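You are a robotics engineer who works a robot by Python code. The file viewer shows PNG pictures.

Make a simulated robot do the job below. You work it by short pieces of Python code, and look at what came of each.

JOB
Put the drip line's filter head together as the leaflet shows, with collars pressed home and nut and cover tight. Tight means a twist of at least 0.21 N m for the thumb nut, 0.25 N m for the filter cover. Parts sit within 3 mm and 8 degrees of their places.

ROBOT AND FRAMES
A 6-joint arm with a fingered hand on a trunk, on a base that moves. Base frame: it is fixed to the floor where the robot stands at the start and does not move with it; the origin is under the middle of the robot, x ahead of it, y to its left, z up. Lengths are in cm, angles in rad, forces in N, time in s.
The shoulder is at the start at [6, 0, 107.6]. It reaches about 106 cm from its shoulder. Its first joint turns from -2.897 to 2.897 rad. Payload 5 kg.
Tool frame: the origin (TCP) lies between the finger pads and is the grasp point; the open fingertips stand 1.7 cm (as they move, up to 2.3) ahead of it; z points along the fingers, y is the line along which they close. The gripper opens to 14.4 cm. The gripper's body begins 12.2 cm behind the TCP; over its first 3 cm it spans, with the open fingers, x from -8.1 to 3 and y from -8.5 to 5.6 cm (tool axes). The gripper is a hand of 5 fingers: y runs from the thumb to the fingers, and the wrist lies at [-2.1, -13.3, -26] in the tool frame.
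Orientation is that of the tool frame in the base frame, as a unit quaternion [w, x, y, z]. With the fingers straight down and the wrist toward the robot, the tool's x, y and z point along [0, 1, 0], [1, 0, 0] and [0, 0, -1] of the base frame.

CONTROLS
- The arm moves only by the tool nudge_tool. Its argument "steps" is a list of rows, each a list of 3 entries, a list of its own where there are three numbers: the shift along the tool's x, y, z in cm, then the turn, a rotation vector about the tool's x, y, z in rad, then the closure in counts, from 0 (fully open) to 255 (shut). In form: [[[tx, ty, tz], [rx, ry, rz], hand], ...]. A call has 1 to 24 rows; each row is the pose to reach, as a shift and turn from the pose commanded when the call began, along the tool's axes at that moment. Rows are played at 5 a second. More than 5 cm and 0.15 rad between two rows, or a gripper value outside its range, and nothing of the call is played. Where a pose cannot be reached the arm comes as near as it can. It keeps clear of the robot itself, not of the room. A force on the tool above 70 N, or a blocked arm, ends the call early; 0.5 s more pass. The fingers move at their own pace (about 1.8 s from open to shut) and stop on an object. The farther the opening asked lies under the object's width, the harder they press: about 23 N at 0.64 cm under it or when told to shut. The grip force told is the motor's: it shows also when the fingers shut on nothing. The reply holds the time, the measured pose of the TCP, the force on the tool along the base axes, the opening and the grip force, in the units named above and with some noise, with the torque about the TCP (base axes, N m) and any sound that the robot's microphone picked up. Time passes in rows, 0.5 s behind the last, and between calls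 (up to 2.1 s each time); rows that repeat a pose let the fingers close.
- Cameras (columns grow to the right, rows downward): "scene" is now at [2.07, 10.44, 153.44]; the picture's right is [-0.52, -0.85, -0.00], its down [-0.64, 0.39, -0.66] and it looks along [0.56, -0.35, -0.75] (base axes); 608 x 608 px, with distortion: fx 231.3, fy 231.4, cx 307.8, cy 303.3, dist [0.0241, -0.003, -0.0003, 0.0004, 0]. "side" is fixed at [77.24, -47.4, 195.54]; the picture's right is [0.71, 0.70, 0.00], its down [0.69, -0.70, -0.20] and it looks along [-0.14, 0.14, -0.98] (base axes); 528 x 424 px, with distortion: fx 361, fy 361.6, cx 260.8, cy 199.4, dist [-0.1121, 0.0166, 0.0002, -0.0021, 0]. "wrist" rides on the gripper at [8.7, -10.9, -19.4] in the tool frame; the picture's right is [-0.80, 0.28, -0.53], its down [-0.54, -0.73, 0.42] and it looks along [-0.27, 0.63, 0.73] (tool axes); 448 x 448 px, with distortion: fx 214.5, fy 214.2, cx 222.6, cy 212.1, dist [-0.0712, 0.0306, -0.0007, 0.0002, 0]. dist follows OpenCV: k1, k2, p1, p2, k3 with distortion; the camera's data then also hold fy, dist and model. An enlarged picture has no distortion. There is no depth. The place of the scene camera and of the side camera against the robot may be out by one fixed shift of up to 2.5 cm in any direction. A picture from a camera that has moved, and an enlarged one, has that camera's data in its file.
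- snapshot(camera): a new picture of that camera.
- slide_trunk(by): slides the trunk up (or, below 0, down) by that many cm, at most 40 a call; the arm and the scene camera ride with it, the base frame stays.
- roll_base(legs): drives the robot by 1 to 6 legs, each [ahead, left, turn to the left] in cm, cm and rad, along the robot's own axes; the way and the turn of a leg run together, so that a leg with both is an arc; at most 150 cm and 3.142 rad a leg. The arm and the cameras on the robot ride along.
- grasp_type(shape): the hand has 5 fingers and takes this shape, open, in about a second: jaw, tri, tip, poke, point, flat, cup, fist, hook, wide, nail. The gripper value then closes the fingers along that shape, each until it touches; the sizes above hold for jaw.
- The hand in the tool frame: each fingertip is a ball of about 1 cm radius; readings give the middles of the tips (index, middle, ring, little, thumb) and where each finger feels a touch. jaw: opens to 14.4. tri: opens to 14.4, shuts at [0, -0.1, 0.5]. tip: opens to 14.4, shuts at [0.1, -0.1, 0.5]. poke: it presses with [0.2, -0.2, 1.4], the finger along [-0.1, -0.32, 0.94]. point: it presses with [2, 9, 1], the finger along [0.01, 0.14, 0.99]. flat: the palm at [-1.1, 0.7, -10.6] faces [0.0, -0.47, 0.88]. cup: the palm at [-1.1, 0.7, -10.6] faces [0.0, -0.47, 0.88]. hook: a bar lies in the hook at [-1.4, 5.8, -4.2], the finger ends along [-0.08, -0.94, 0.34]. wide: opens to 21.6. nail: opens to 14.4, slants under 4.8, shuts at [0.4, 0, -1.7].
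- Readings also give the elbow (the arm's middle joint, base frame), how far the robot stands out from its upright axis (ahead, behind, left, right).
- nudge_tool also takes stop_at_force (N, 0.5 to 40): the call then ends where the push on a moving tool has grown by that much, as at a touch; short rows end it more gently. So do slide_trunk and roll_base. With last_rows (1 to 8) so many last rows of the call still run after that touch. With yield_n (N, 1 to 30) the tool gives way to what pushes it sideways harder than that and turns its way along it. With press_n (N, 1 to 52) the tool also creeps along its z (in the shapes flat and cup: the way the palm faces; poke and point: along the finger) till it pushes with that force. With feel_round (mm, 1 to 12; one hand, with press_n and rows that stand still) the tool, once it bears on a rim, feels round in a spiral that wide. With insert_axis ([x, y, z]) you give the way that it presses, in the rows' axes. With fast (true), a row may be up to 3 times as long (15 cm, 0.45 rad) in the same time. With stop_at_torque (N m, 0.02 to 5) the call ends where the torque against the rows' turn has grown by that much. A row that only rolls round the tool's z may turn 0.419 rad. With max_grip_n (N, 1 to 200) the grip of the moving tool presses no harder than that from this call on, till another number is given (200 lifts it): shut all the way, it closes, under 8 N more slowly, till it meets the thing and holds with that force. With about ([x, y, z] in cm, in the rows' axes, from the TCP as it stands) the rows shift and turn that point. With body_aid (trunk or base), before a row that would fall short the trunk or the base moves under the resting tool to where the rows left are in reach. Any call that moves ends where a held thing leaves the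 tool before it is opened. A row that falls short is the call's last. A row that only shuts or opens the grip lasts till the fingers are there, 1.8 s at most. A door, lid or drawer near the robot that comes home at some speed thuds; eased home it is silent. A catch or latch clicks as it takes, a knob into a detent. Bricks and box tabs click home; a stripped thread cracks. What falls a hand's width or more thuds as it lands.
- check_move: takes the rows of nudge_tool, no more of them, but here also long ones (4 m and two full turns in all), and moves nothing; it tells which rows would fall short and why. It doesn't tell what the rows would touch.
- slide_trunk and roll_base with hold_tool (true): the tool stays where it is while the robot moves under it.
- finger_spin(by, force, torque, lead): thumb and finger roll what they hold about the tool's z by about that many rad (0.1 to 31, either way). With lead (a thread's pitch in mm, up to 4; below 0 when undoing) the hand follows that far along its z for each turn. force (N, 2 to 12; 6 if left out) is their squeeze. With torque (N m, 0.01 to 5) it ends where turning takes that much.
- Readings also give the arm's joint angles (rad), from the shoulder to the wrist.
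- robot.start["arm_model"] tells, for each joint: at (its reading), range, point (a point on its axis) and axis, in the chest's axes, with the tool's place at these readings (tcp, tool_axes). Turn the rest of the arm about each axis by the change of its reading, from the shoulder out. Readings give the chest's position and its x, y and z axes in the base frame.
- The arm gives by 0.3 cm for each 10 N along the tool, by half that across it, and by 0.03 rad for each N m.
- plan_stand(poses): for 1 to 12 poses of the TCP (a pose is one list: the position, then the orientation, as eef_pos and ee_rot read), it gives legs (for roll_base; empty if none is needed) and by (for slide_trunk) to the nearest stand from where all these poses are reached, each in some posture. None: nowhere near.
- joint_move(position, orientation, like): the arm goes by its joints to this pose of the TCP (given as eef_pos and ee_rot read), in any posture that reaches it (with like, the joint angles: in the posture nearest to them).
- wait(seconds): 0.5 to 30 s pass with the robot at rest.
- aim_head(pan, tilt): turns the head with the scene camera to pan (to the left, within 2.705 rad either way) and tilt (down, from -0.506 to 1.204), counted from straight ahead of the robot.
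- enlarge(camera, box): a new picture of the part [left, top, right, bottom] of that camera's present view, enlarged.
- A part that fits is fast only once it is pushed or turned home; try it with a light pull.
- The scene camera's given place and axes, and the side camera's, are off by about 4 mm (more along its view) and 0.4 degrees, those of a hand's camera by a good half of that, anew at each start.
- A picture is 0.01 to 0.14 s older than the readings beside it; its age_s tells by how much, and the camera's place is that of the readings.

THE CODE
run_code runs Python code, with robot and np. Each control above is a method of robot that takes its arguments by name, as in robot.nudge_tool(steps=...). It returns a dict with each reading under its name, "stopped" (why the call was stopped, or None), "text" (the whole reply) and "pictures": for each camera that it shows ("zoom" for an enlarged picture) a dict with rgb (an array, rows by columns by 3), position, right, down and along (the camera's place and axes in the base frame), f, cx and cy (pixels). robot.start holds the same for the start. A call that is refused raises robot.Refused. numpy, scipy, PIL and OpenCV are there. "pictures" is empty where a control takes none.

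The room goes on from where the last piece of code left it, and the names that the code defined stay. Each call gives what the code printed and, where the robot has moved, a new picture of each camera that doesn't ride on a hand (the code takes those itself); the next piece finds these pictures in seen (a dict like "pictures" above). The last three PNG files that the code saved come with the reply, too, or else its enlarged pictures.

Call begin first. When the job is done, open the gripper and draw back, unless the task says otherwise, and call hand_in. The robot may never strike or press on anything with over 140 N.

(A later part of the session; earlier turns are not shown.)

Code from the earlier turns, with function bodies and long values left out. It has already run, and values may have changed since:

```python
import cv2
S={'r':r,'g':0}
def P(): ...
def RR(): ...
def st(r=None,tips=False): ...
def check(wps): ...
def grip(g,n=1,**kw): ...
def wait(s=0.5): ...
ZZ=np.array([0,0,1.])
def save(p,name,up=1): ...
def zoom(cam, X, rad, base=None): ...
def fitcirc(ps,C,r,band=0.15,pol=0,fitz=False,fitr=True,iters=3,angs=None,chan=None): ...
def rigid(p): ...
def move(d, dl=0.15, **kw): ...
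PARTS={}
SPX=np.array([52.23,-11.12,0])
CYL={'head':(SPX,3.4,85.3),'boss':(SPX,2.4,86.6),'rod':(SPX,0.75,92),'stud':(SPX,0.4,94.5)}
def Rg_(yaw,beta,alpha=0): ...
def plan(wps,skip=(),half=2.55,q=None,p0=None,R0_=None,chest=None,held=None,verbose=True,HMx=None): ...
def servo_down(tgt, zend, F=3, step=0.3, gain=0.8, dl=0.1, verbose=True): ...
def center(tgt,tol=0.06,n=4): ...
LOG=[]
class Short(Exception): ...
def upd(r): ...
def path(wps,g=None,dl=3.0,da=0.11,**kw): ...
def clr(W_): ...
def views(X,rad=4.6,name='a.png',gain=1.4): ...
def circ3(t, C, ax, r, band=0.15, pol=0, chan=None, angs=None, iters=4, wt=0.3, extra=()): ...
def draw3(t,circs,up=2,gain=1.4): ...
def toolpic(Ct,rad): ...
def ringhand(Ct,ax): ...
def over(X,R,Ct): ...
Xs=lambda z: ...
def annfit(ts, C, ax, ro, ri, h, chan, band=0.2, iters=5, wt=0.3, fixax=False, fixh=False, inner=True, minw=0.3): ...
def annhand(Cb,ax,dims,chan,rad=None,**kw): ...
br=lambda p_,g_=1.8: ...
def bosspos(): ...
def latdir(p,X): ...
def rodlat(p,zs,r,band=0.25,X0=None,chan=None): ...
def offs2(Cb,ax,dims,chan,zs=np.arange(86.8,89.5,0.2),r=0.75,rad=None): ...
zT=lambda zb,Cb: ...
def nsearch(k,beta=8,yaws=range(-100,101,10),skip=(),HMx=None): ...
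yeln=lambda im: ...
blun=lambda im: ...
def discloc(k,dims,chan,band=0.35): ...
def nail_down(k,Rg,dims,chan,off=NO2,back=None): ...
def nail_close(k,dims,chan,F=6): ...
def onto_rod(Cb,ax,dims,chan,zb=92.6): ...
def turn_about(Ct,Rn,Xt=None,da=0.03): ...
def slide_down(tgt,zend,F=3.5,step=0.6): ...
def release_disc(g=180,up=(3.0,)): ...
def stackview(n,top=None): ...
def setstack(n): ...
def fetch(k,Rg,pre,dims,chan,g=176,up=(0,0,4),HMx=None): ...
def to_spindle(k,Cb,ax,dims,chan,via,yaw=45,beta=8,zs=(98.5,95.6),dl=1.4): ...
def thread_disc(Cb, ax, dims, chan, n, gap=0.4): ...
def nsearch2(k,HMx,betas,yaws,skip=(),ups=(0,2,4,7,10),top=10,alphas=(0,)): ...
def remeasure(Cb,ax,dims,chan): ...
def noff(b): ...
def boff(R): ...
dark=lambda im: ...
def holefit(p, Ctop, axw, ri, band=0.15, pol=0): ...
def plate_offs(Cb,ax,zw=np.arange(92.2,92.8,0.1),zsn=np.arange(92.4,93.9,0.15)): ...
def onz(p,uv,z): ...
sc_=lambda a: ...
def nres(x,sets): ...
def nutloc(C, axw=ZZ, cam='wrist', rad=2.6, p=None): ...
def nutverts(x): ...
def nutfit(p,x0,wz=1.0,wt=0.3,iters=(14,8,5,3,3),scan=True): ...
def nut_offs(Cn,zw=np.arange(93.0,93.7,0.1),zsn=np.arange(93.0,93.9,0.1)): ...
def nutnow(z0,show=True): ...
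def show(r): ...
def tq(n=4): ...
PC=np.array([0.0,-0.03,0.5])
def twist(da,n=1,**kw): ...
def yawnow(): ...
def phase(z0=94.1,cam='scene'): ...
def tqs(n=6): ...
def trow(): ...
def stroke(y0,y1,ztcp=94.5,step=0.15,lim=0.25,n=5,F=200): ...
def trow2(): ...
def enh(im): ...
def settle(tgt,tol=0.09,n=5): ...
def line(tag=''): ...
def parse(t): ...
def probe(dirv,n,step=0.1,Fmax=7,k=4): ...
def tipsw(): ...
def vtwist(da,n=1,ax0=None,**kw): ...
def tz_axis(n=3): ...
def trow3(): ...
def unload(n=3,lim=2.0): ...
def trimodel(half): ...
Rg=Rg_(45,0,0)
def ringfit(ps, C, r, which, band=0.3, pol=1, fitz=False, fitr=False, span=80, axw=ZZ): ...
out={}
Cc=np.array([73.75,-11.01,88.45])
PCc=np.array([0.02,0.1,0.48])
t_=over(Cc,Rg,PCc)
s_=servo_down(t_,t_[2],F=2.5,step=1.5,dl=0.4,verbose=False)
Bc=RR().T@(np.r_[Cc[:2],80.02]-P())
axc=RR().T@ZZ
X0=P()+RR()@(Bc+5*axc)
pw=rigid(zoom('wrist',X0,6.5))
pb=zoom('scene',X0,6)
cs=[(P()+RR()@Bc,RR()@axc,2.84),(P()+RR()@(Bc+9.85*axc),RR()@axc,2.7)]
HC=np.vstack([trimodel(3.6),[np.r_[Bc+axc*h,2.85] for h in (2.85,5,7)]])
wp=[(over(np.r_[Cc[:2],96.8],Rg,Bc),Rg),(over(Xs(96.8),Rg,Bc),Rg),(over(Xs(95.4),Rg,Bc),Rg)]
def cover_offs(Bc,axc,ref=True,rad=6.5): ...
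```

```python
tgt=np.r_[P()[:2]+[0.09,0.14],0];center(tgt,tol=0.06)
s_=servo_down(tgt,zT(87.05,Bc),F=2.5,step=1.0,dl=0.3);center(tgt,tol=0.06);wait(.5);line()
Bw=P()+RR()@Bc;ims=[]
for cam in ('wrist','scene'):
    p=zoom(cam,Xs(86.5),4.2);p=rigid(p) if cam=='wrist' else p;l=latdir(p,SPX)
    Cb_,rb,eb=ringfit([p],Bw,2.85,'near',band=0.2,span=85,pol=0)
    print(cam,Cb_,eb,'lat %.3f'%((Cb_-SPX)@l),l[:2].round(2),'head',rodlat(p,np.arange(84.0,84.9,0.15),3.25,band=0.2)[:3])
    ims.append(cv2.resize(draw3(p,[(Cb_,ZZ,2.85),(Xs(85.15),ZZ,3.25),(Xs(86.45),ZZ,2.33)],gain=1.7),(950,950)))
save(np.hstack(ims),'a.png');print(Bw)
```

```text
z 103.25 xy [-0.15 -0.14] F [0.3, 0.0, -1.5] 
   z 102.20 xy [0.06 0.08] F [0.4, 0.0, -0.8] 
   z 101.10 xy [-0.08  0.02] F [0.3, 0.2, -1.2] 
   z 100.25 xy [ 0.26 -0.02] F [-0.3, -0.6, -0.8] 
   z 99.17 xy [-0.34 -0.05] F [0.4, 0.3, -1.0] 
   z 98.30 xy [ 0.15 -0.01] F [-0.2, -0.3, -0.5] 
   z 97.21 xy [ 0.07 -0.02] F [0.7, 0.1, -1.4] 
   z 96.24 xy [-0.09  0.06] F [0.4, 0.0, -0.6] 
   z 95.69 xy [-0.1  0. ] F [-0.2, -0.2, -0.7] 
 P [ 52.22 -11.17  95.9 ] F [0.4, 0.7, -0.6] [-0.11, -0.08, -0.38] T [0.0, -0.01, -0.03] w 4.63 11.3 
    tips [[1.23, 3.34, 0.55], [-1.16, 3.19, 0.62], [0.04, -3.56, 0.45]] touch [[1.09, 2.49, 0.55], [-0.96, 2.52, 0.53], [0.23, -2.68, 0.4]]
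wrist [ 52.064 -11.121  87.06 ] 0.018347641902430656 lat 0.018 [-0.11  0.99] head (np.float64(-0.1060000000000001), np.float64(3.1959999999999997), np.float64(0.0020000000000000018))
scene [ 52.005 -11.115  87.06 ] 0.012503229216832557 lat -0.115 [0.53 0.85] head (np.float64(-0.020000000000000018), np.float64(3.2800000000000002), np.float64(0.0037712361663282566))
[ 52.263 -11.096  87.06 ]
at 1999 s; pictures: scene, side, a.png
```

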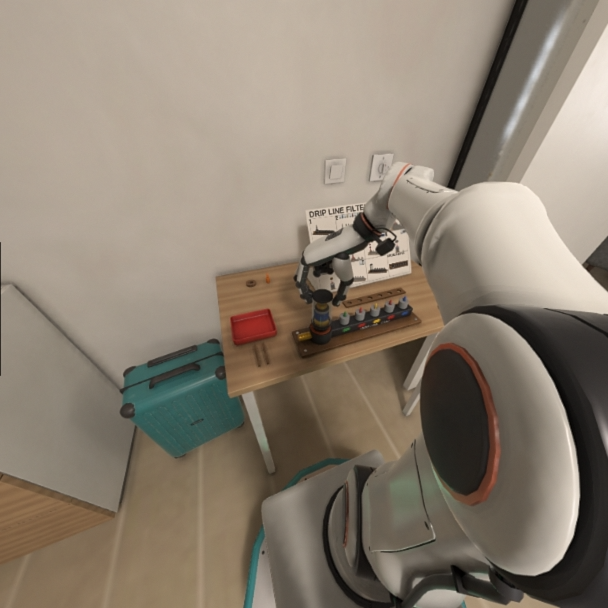

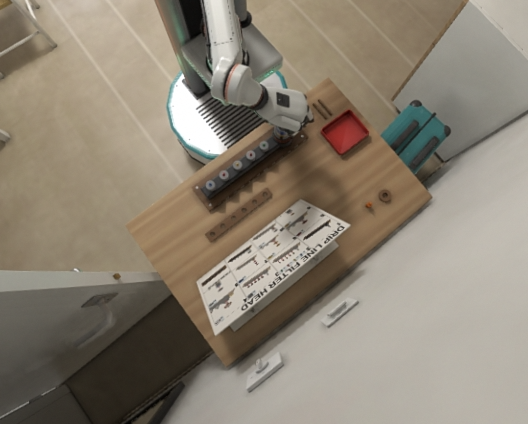

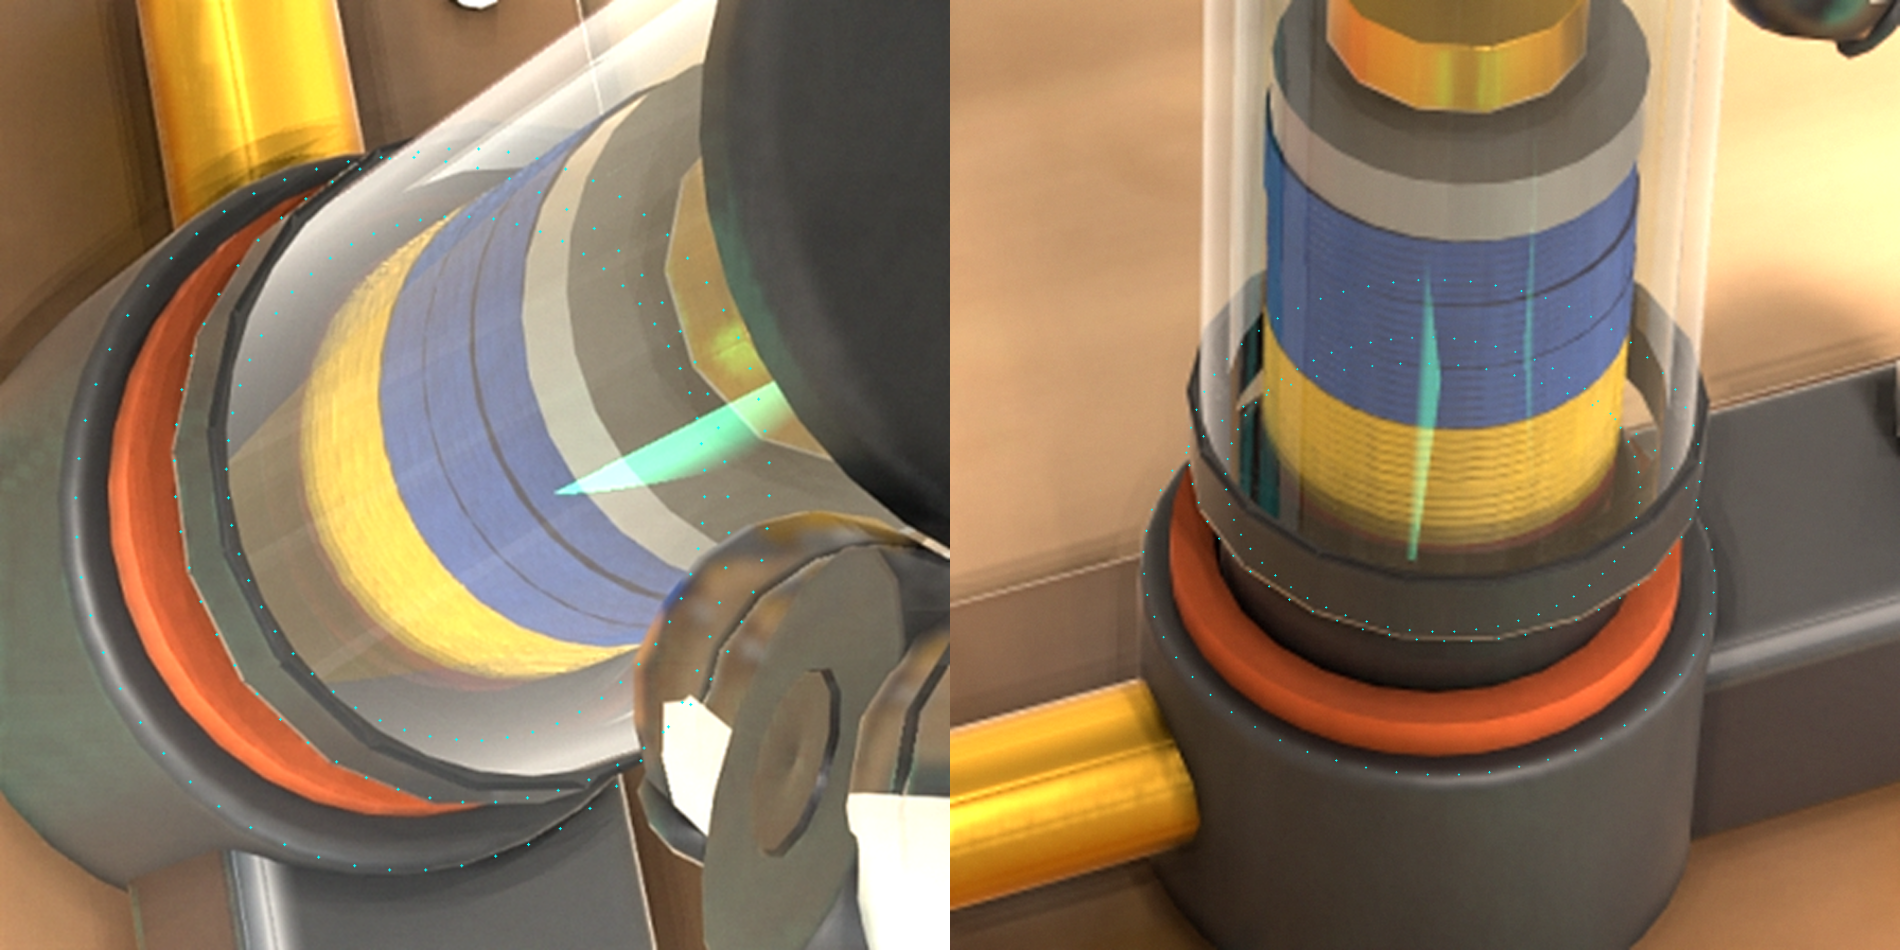

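```python
tgt=np.r_[P()[:2]+[0.11,0.04],0];center(tgt,tol=0.05)
for i in range(10):
    e=(tgt[:2]-P()[:2])*0.6;r=move([e[0],e[1],-0.2],dl=0.1,stop_at_force=3);Fm=wait(.5)['mean force'];print(P().round(2),'bottom %.2f'%(P()+RR()@Bc)[2],Fm,S['r']['ft_torque'],r['stopped'])
    if r['stopped'] or Fm[2]>1.8: break
def cover_view(zb):
    ims=[]
    for cam in ('wrist','scene'):
        p=zoom(cam,Xs(86.3),4.0);p=rigid(p) if cam=='wrist' else p;l=latdir(p,SPX)
        Cb_,rb,eb=ringfit([p],Xs(zb),2.85,'near',band=0.2,span=85,pol=0)
        print(cam,Cb_,round(eb,3),'lat %.3f'%((Cb_-SPX)@l))
        ims.append(cv2.resize(draw3(p,[(Cb_,ZZ,2.85),(Xs(85.15),ZZ,3.25)],gain=1.7),(950,950)))
    save(np.hstack(ims),'a.png')
cover_view((P()+RR()@Bc)[2])
```

```text
[ 52.35 -11.13  95.65] bottom 86.81 [-0.18, 0.16, -0.29] [-0.01, 0.03, 0.02] None
[ 52.38 -11.09  95.57] bottom 86.73 [0.07, 0.13, -0.49] [0.01, 0.01, -0.01] None
[ 52.19 -11.22  95.33] bottom 86.49 [-2.36, 0.64, -2.51] [-0.01, 0.0, 0.04] stopped in row 2: the force on the tool changed by as much as was asked; the commanded pose now lies on the row's line, as far along as the tool got
wrist [ 52.03  -11.168  86.49 ] 0.018 lat -0.025
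scene [ 52.174 -11.075  86.49 ] 0.013 lat 0.008
at 2004 s; pictures: scene, side, a.png
```

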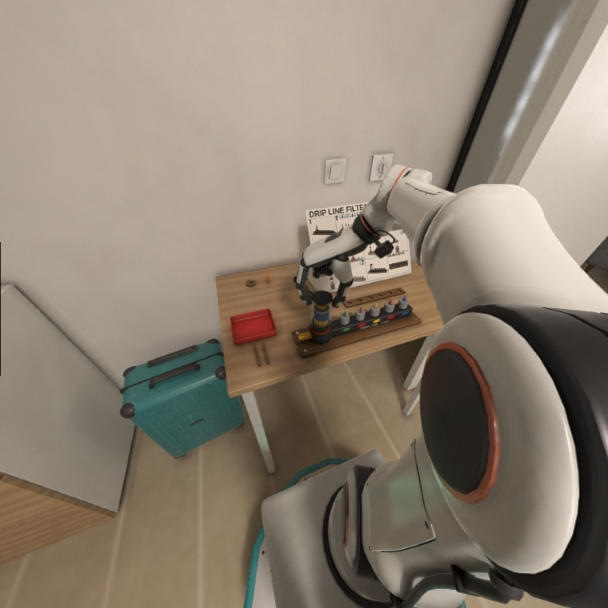

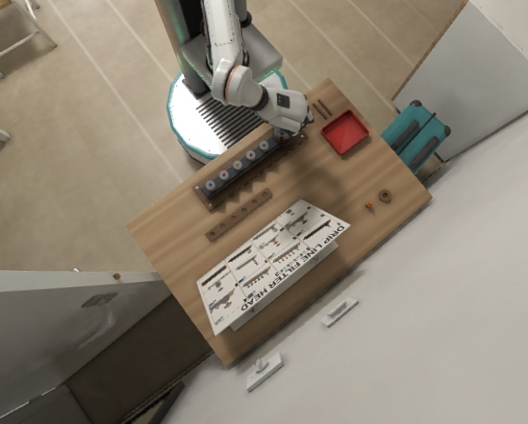

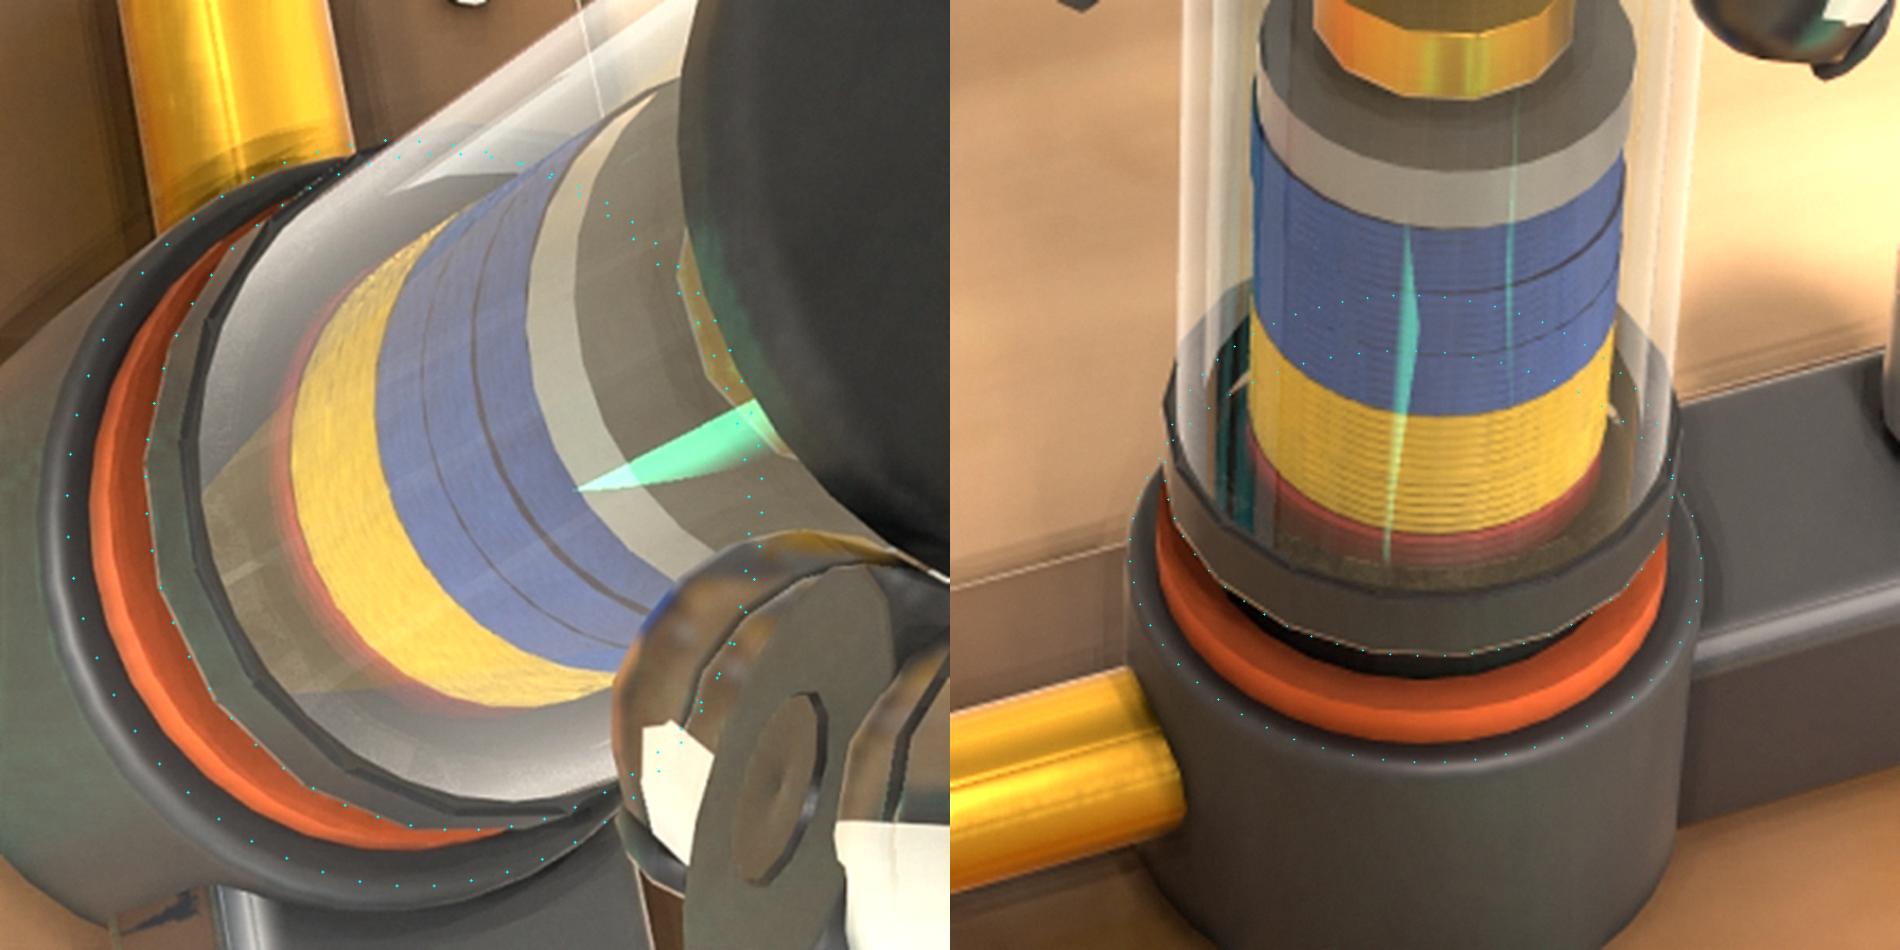

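```python
NXc=np.array([52.23,-11.11,0])
def ctwist(da,n=2,pitch=0.3,dxy=(0,0),dz=0,**kw):
    ab=RR().T@(np.r_[NXc[:2],P()[2]]-P());rv=RR().T@(-ZZ);sh=RR().T@np.array([dxy[0],dxy[1],dz-pitch*da/(2*np.pi)])
    rows=[[(sh*(i+1)/n).tolist(),(rv*da*(i+1)/n).tolist(),float(S['g'])] for i in range(n)]
    return upd(robot.nudge_tool(steps=rows,about=ab.tolist(),**kw))
def crow(n=2,pr=True):
    m,sd,F=tz_axis(n);r=S['r']
    if pr: print('  yaw %.1f'%yawnow(),'Tz %.3f'%m,F.round(1),'P',P().round(2),'gf',r['grasp_force'],'w',r['gripper_width'],'x',[r['fingertips'][k][0] for k in (0,1,4)],'touch',sum(t is not None for t in (r.get('touch') or [])),[l for t in LOG[-5:] for l in t.split('\n') if 'heard' in l])
    return m,F
def cturn(y1,step=0.2,lim=0.15,pr=True):
    m,F=crow(pr=pr)
    while yawnow()>y1+2:
        da=min(step,np.radians(yawnow()-y1));cor=np.clip(F*[0.02,0.02,0.02],-0.12,0.12)*(np.abs(F)>1.2)
        r=ctwist(da,max(2,int(np.ceil(da/0.07))),dxy=cor[:2],dz=cor[2],stop_at_force=10,stop_at_torque=0.2)
        m,F=crow(pr=pr)
        if r['stopped']: print(r['stopped']);return 'stop'
        if m>lim: return 'torque'
        if np.linalg.norm(F)>9: return 'force'
print(check([(over(np.r_[NXc[:2],P()[2]],Rg_(y,0,0),np.zeros(3)),Rg_(y,0,0)) for y in (20,0,-20,-35)]))
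print(cturn(-10))
```

```text
would fall short: row 3, 4 (row 3: the arm would meet the robot's body; short by 0.0 cm and 0.175 rad; the last pose is in reach with the trunk moved by 5.0 cm; with body_aid the robot looks for a place from which the rows are in reach)
fingertips at the last pose, as now bent (base frame): [[55.7, -11.9, 94.9], [54.3, -13.9, 94.9], [49.9, -13.6, 104.7], [48.8, -15.0, 105.4], [49.5, -8.9, 95.0]]
  yaw 45.3 Tz -0.003 [-2.3  0.5 -1.7] P [ 52.19 -11.22  95.33] gf 11.3 w 4.63 x [1.2, -1.16, 0.04] touch 3 []
  yaw 33.8 Tz 0.023 [-1.   2.   0.9] P [ 52.17 -11.21  95.31] gf 10.8 w 4.56 x [1.2, -1.29, -0.05] touch 3 []
  yaw 22.2 Tz 0.034 [-1.5 -0.1 -1.8] P [ 52.17 -11.18  95.33] gf 11.1 w 4.54 x [1.2, -1.29, -0.05] touch 3 []
  yaw 10.9 Tz 0.053 [-1.8 -0.2 -1.5] P [ 52.17 -11.18  95.32] gf 10.9 w 4.54 x [1.2, -1.29, -0.05] touch 3 []
  yaw -0.3 Tz 0.032 [ 2.5 -0.5  0.9] P [ 52.11 -11.14  95.5 ] gf 11.1 w 4.6 x [1.2, -1.23, -0.04] touch 3 []
  yaw -8.3 Tz 0.018 [ 1.9 -2.2 -0. ] P [ 52.12 -11.13  95.48] gf 11.1 w 4.68 x [1.2, -1.23, -0.04] touch 3 []
None
at 2015 s; pictures: scene, side
```

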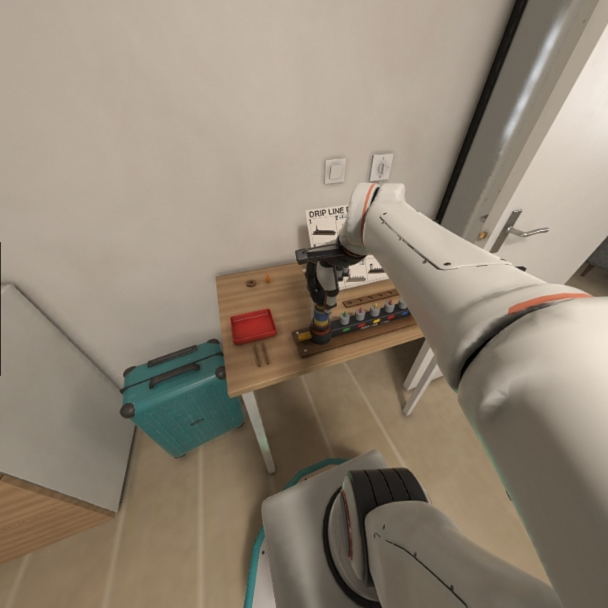

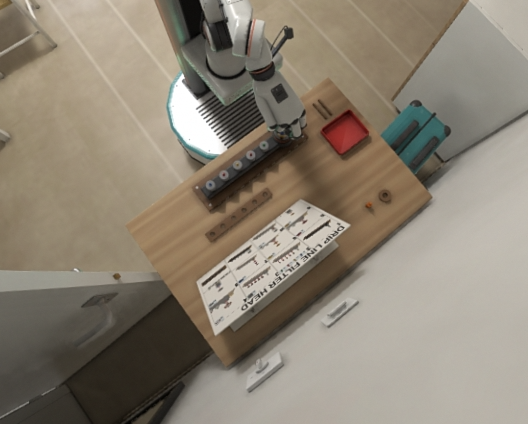

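```python
def cover_state(z0=96.2,show=True):
    p=zoom('scene',Xs(90.8),6.8);l=latdir(p,SPX);o=np.array(p['position']);res=[]
    for z,r_,w in ((z0,2.70,'far'),(z0-9.85,2.85,'near')):
        C_,_,e=ringfit([p],Xs(z),r_,w,band=0.3,span=70,pol=(1 if w=='far' else 0))
        dv=C_-o;h=dv[:2]/np.linalg.norm(dv[:2]);t=((SPX[:2]-o[:2])@h)/(dv[:2]@h);res.append((C_,o[2]+t*dv[2],(C_-SPX)@l,e))
    print('cover top z %.2f lat %.2f (%.3f) | bottom z %.2f lat %.2f (%.3f)'%(res[0][1:]+res[1][1:]))
    S['im']=draw3(p,[(res[0][0],ZZ,2.7),(res[1][0],ZZ,2.85)],gain=1.6)
    if show: save(S['im'],'a.png')
    return res[0][1],res[1][1]
def regrip(y0,ztop,F=11,look_=True):
    grip(128,3);Rn=Rg_(y0,0,0);X_=np.r_[NXc[:2],ztop-1.4]
    n=max(2,int(abs(y0-yawnow())/12));ys=np.linspace(yawnow(),y0,n+1)[1:]
    r=path([(over(X_,Rg_(y,0,0),PCc),Rg_(y,0,0)) for y in ys],dl=2,da=0.12,stop_at_force=6)
    if r['stopped']: raise Short(r['stopped'])
    settle(over(X_,Rn,PCc),0.1,3);wait(.5)
    z=cover_state(ztop) if look_ else None
    return z
zt,zb=regrip(60,96.25)
```

```text
cover top z 96.33 lat -0.03 (0.017) | bottom z 86.35 lat 0.00 (0.012)
at 2020 s; pictures: scene, side, a.png
```

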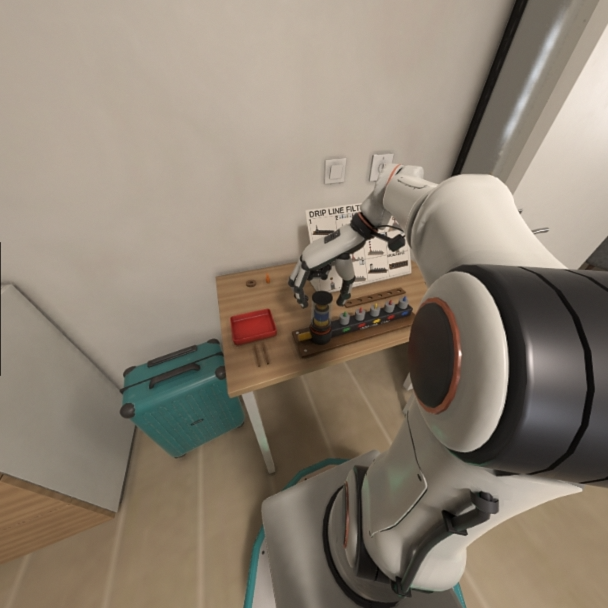

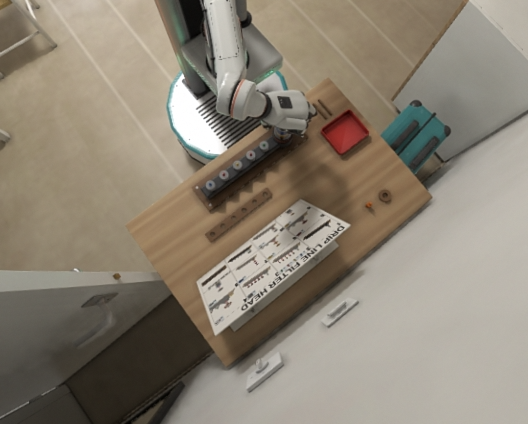

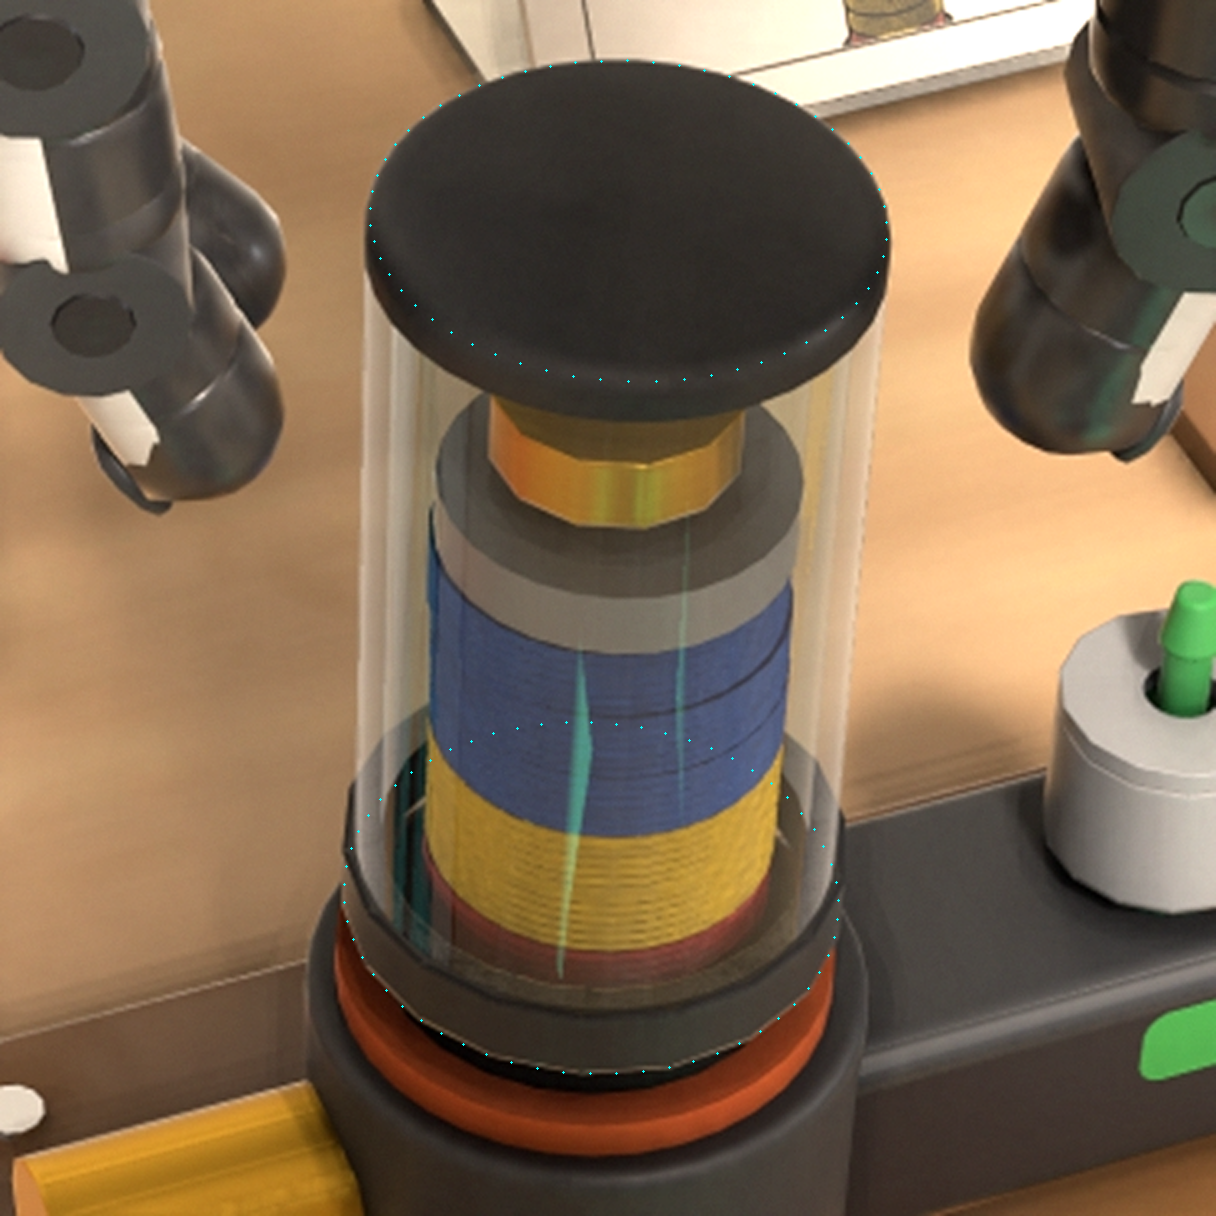

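```python
def ctwist(da,n=2,pitch=0.4,dxy=(0,0),dz=0,**kw):
    ab=RR().T@(np.r_[NXc[:2],P()[2]]-P());rv=RR().T@(-ZZ);sh=RR().T@np.array([dxy[0],dxy[1],dz-pitch*da/(2*np.pi)])
    rows=[[(sh*(i+1)/n).tolist(),(rv*da*(i+1)/n).tolist(),float(S['g'])] for i in range(n)]
    return upd(robot.nudge_tool(steps=rows,about=ab.tolist(),**kw))
def cstroke(zt,F=11,step=0.3,y0=80,y1=-5):
    zt,zb=regrip(y0,zt);grip(142,1);grip(255,5,max_grip_n=F)
    return zt,cturn(y1,step=step)
for i in range(3):
    zt,why=cstroke(zt-(0.1 if i else 0));print(why)
    if why: break
```

```text
cover top z 96.33 lat -0.02 (0.019) | bottom z 86.36 lat -0.00 (0.010)
  yaw 79.8 Tz 0.044 [0.6 2.5 0.1] P [ 52.32 -11.32  95.42] gf 10.6 w 4.61 x [1.16, -1.21, -0.07] touch 3 []
  yaw 62.7 Tz 0.052 [2.  1.9 1. ] P [ 52.26 -11.15  95.34] gf 10.8 w 4.54 x [1.21, -1.21, -0.07] touch 3 []
  yaw 45.6 Tz 0.020 [-1.8  0.8  0. ] P [ 52.31 -11.14  95.34] gf 10.5 w 4.61 x [1.21, -1.21, -0.07] touch 3 []
  yaw 28.4 Tz 0.016 [1.6 1.1 0. ] P [ 52.21 -11.14  95.34] gf 11.3 w 4.54 x [1.25, -1.32, 0.04] touch 3 []
  yaw 11.1 Tz 0.029 [ 0.1  0.8 -0. ] P [ 52.04 -11.24  95.37] gf 10.7 w 4.59 x [1.18, -1.32, -0.13] touch 3 []
  yaw -4.6 Tz 0.046 [ 1.3 -2.2 -0.2] P [ 52.03 -11.22  95.37] gf 11.3 w 4.59 x [1.18, -1.18, -0.13] touch 3 []
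None
cover top z 96.26 lat -0.02 (0.015) | bottom z 86.28 lat -0.00 (0.012)
  yaw 79.6 Tz -0.059 [ 0.9 -0.9  0.1] P [ 52.23 -11.22  95.25] gf 11.0 w 4.64 x [1.38, -1.17, -0.05] touch 3 []
  yaw 62.9 Tz 0.044 [ 2.3 -1.5  1.2] P [ 52.16 -11.23  95.22] gf 11.0 w 4.65 x [1.38, -1.23, -0.01] touch 3 []
  yaw 45.4 Tz 0.004 [-0.3 -1.1  0.9] P [ 52.24 -11.25  95.14] gf 11.1 w 4.68 x [1.38, -1.15, 0.08] touch 3 []
  yaw 28.0 Tz 0.054 [ 1.7 -2.3  0.8] P [ 52.14 -11.47  95.25] gf 10.8 w 4.71 x [1.38, -1.15, 0.06] touch 3 []
  yaw 11.0 Tz 0.047 [ 1.1 -2.1  0.9] P [ 52.09 -11.45  95.24] gf 11.4 w 4.69 x [1.38, -1.23, 0.14] touch 3 []
  yaw -4.9 Tz -0.005 [ 2.1 -2.2  0.6] P [ 52.05 -11.14  95.12] gf 10.9 w 4.66 x [1.28, -1.23, -0.08] touch 3 []
None
cover top z 96.18 lat -0.02 (0.017) | bottom z 86.21 lat -0.00 (0.010)
  yaw 79.8 Tz -0.009 [1.3 0.7 0. ] P [ 52.23 -11.18  95.12] gf 10.8 w 4.68 x [1.17, -1.17, 0.0] touch 3 []
  yaw 62.6 Tz 0.042 [1.1 1.1 1.1] P [ 52.23 -11.22  95.1 ] gf 11.3 w 4.62 x [1.28, -1.17, 0.0] touch 3 []
  yaw 45.6 Tz 0.020 [ 1.2 -1.5  1.6] P [ 52.28 -11.16  95.2 ] gf 10.7 w 4.62 x [1.28, -1.17, 0.0] touch 3 []
  yaw 28.4 Tz 0.023 [-1.5 -0.6  0.1] P [ 52.28 -11.19  95.2 ] gf 10.8 w 4.59 x [1.28, -1.17, 0.07] touch 3 []
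  yaw 11.3 Tz 0.005 [0.5 2.5 0. ] P [ 52.17 -11.31  95.21] gf 11.1 w 4.68 x [1.28, -1.17, -0.01] touch 3 []
  yaw -5.2 Tz 0.008 [ 2.5 -1.1  0. ] P [ 52.12 -11.15  95.2 ] gf 11.5 w 4.63 x [1.22, -1.21, -0.01] touch 3 []
None
at 2086 s; pictures: scene, side, a.png
```

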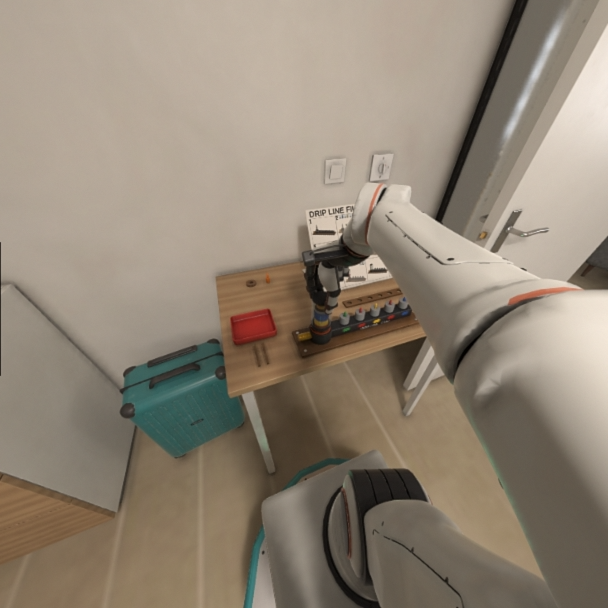

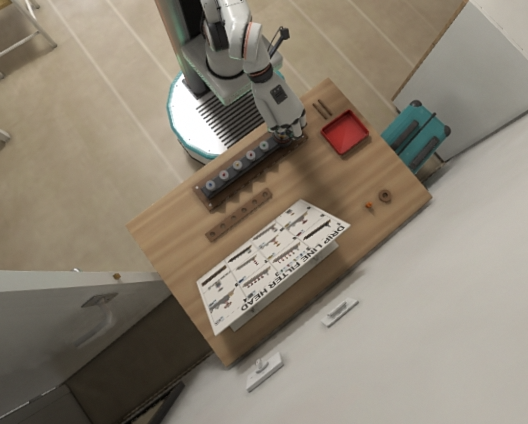

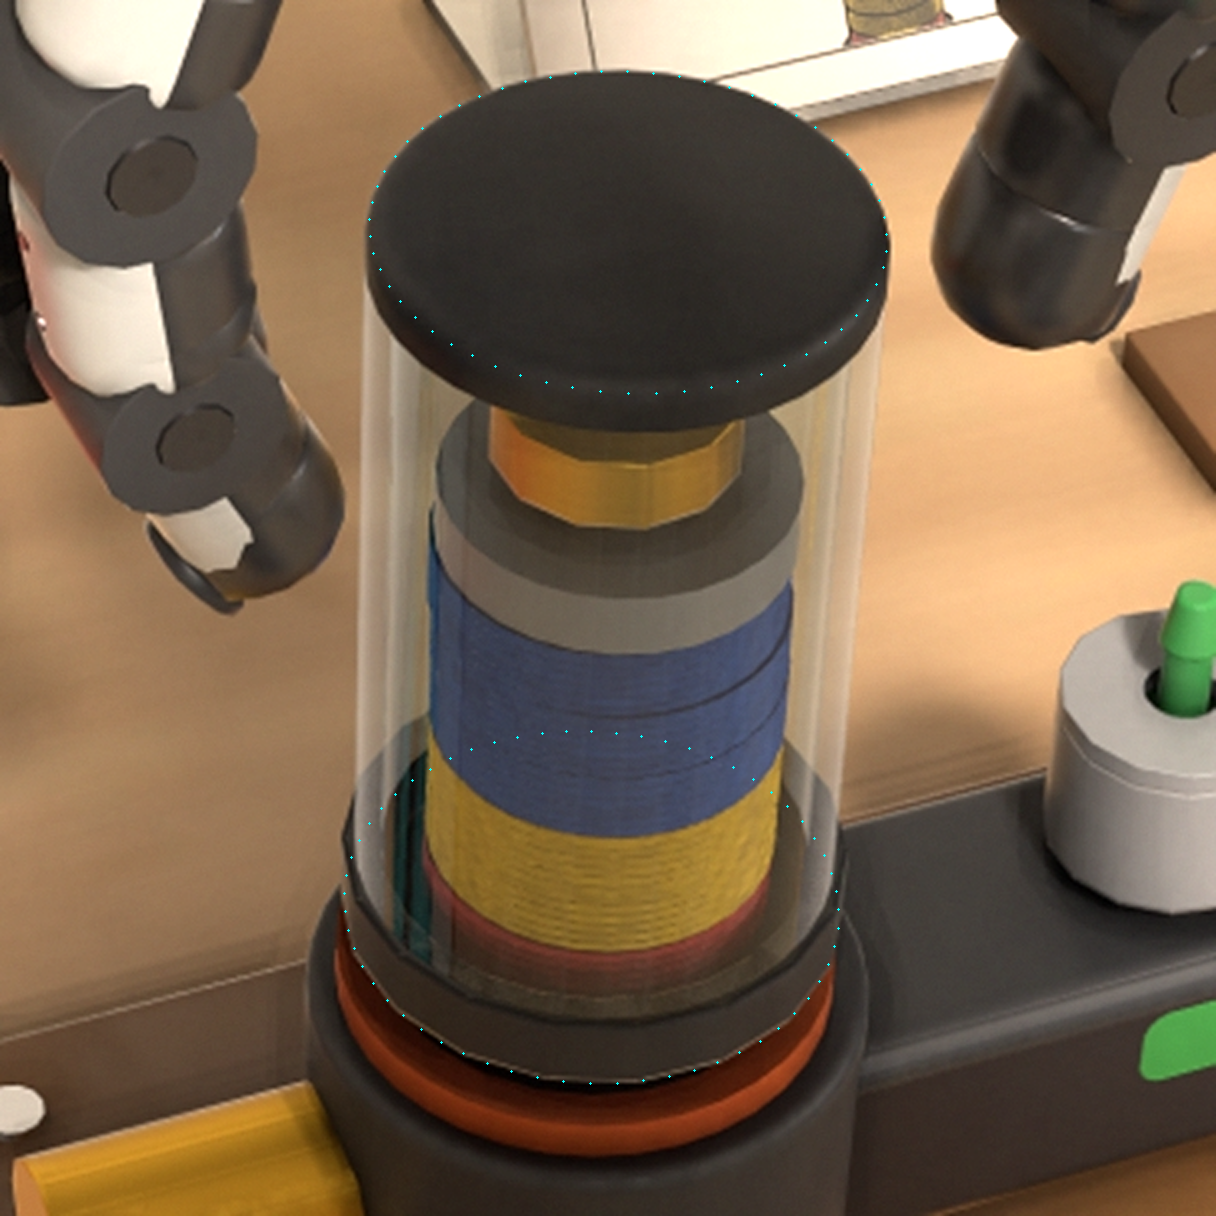

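```python
ctwist.__defaults__=(2,0.3,(0,0),0)
def cstroke(zt,F=11,step=0.3,y0=80,y1=-5,pr=False):
    zt,zb=regrip(y0,zt);grip(142,1);grip(255,5,max_grip_n=F);why=cturn(y1,step=step,pr=pr);crow();return zt,why
for i in range(7):
    zt,why=cstroke(zt-0.07,pr=(zt<95.85));print(why)
    if why: break
```

```text
cover top z 96.11 lat -0.02 (0.018) | bottom z 86.15 lat -0.01 (0.010)
  yaw -4.6 Tz 0.025 [-0.2 -2.2 -0.2] P [ 52.2  -11.14  95.14] gf 11.3 w 4.75 x [1.18, -1.2, 0.01] touch 3 []
None
cover top z 96.04 lat -0.03 (0.017) | bottom z 86.08 lat -0.01 (0.011)
  yaw -5.1 Tz 0.007 [ 1.4 -1.9 -0.2] P [ 52.2  -11.22  95.18] gf 11.4 w 4.58 x [1.18, -1.33, 0.06] touch 3 []
None
cover top z 95.97 lat -0.03 (0.018) | bottom z 86.00 lat -0.01 (0.011)
  yaw -4.9 Tz 0.044 [ 1.6 -2.3  0. ] P [ 52.07 -11.1   94.81] gf 10.8 w 4.76 x [1.2, -1.34, 0.01] touch 3 []
None
cover top z 95.90 lat -0.02 (0.016) | bottom z 85.93 lat -0.01 (0.012)
  yaw -4.9 Tz 0.004 [-1.9 -0.2 -0.2] P [ 52.19 -11.16  95.01] gf 11.1 w 4.41 x [1.26, -1.16, 0.06] touch 3 []
None
cover top z 95.82 lat -0.03 (0.015) | bottom z 85.76 lat -0.14 (0.058)
  yaw -4.8 Tz 0.014 [-1.  -0.7  0.5] P [ 52.13 -11.22  94.74] gf 10.6 w 4.54 x [1.17, -1.17, -0.04] touch 3 []
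None
cover top z 95.76 lat -0.03 (0.017) | bottom z 85.61 lat -0.09 (0.052)
  yaw 79.7 Tz 0.025 [ 0.2 -0.3 -0.1] P [ 52.28 -11.16  94.81] gf 11.2 w 4.67 x [1.18, -1.22, -0.04] touch 3 []
  yaw 62.7 Tz 0.038 [-2.1  0.2  1.6] P [ 52.28 -11.2   94.78] gf 10.7 w 4.67 x [1.18, -1.22, -0.05] touch 3 []
  yaw 45.6 Tz 0.044 [-0.1  1.5  0.9] P [ 52.18 -11.29  94.82] gf 10.9 w 4.66 x [1.18, -1.22, -0.05] touch 3 []
  yaw 28.2 Tz 0.034 [ 1.1 -2.2  0.1] P [ 52.14 -11.25  94.83] gf 10.7 w 4.66 x [1.18, -1.22, -0.05] touch 3 []
  yaw 11.0 Tz 0.057 [-1.2 -0.7  0.2] P [ 52.27 -11.28  94.84] gf 10.1 w 4.63 x [1.18, -1.22, -0.05] touch 3 []
  yaw -4.6 Tz 0.007 [ 0.4 -0.8 -0.1] P [ 52.06 -11.17  94.8 ] gf 11.0 w 4.68 x [1.36, -1.22, -0.05] touch 3 []
  yaw -4.6 Tz 0.002 [ 0.1 -1.  -0.1] P [ 52.06 -11.17  94.8 ] gf 10.3 w 4.68 x [1.36, -1.22, -0.05] touch 3 []
None
cover top z 95.68 lat -0.03 (0.016) | bottom z 85.53 lat 0.04 (0.004)
  yaw 79.4 Tz -0.061 [1.  1.3 0.2] P [ 52.45 -11.2   94.61] gf 11.2 w 4.59 x [1.3, -1.19, 0.03] touch 3 []
  yaw 62.8 Tz 0.014 [ 1.4 -1.1 -0.2] P [ 52.44 -11.2   94.61] gf 11.1 w 4.56 x [1.27, -1.19, -0.01] touch 3 []
  yaw 45.3 Tz 0.016 [ 2.3  0.4 -0.1] P [ 52.34 -11.3   94.57] gf 11.1 w 4.57 x [1.22, -1.19, -0.01] touch 3 []
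  yaw 28.2 Tz 0.027 [ 1.6 -1.8  0.2] P [ 52.32 -11.32  94.58] gf 10.5 w 4.53 x [1.17, -1.19, 0.12] touch 3 []
  yaw 11.2 Tz 0.023 [0.6 2.9 0.1] P [ 52.25 -11.39  94.59] gf 10.8 w 4.44 x [1.17, -1.19, 0.15] touch 3 []
  yaw -5.2 Tz -0.058 [0.6 0.1 0.1] P [ 52.2  -11.34  94.57] gf 10.7 w 4.53 x [1.17, -1.19, 0.0] touch 3 []
  yaw -5.2 Tz -0.034 [ 0.5  0.1 -0.2] P [ 52.21 -11.34  94.57] gf 10.6 w 4.53 x [1.17, -1.19, 0.0] touch 3 []
None
at 2256 s; pictures: scene, side, a.png
```

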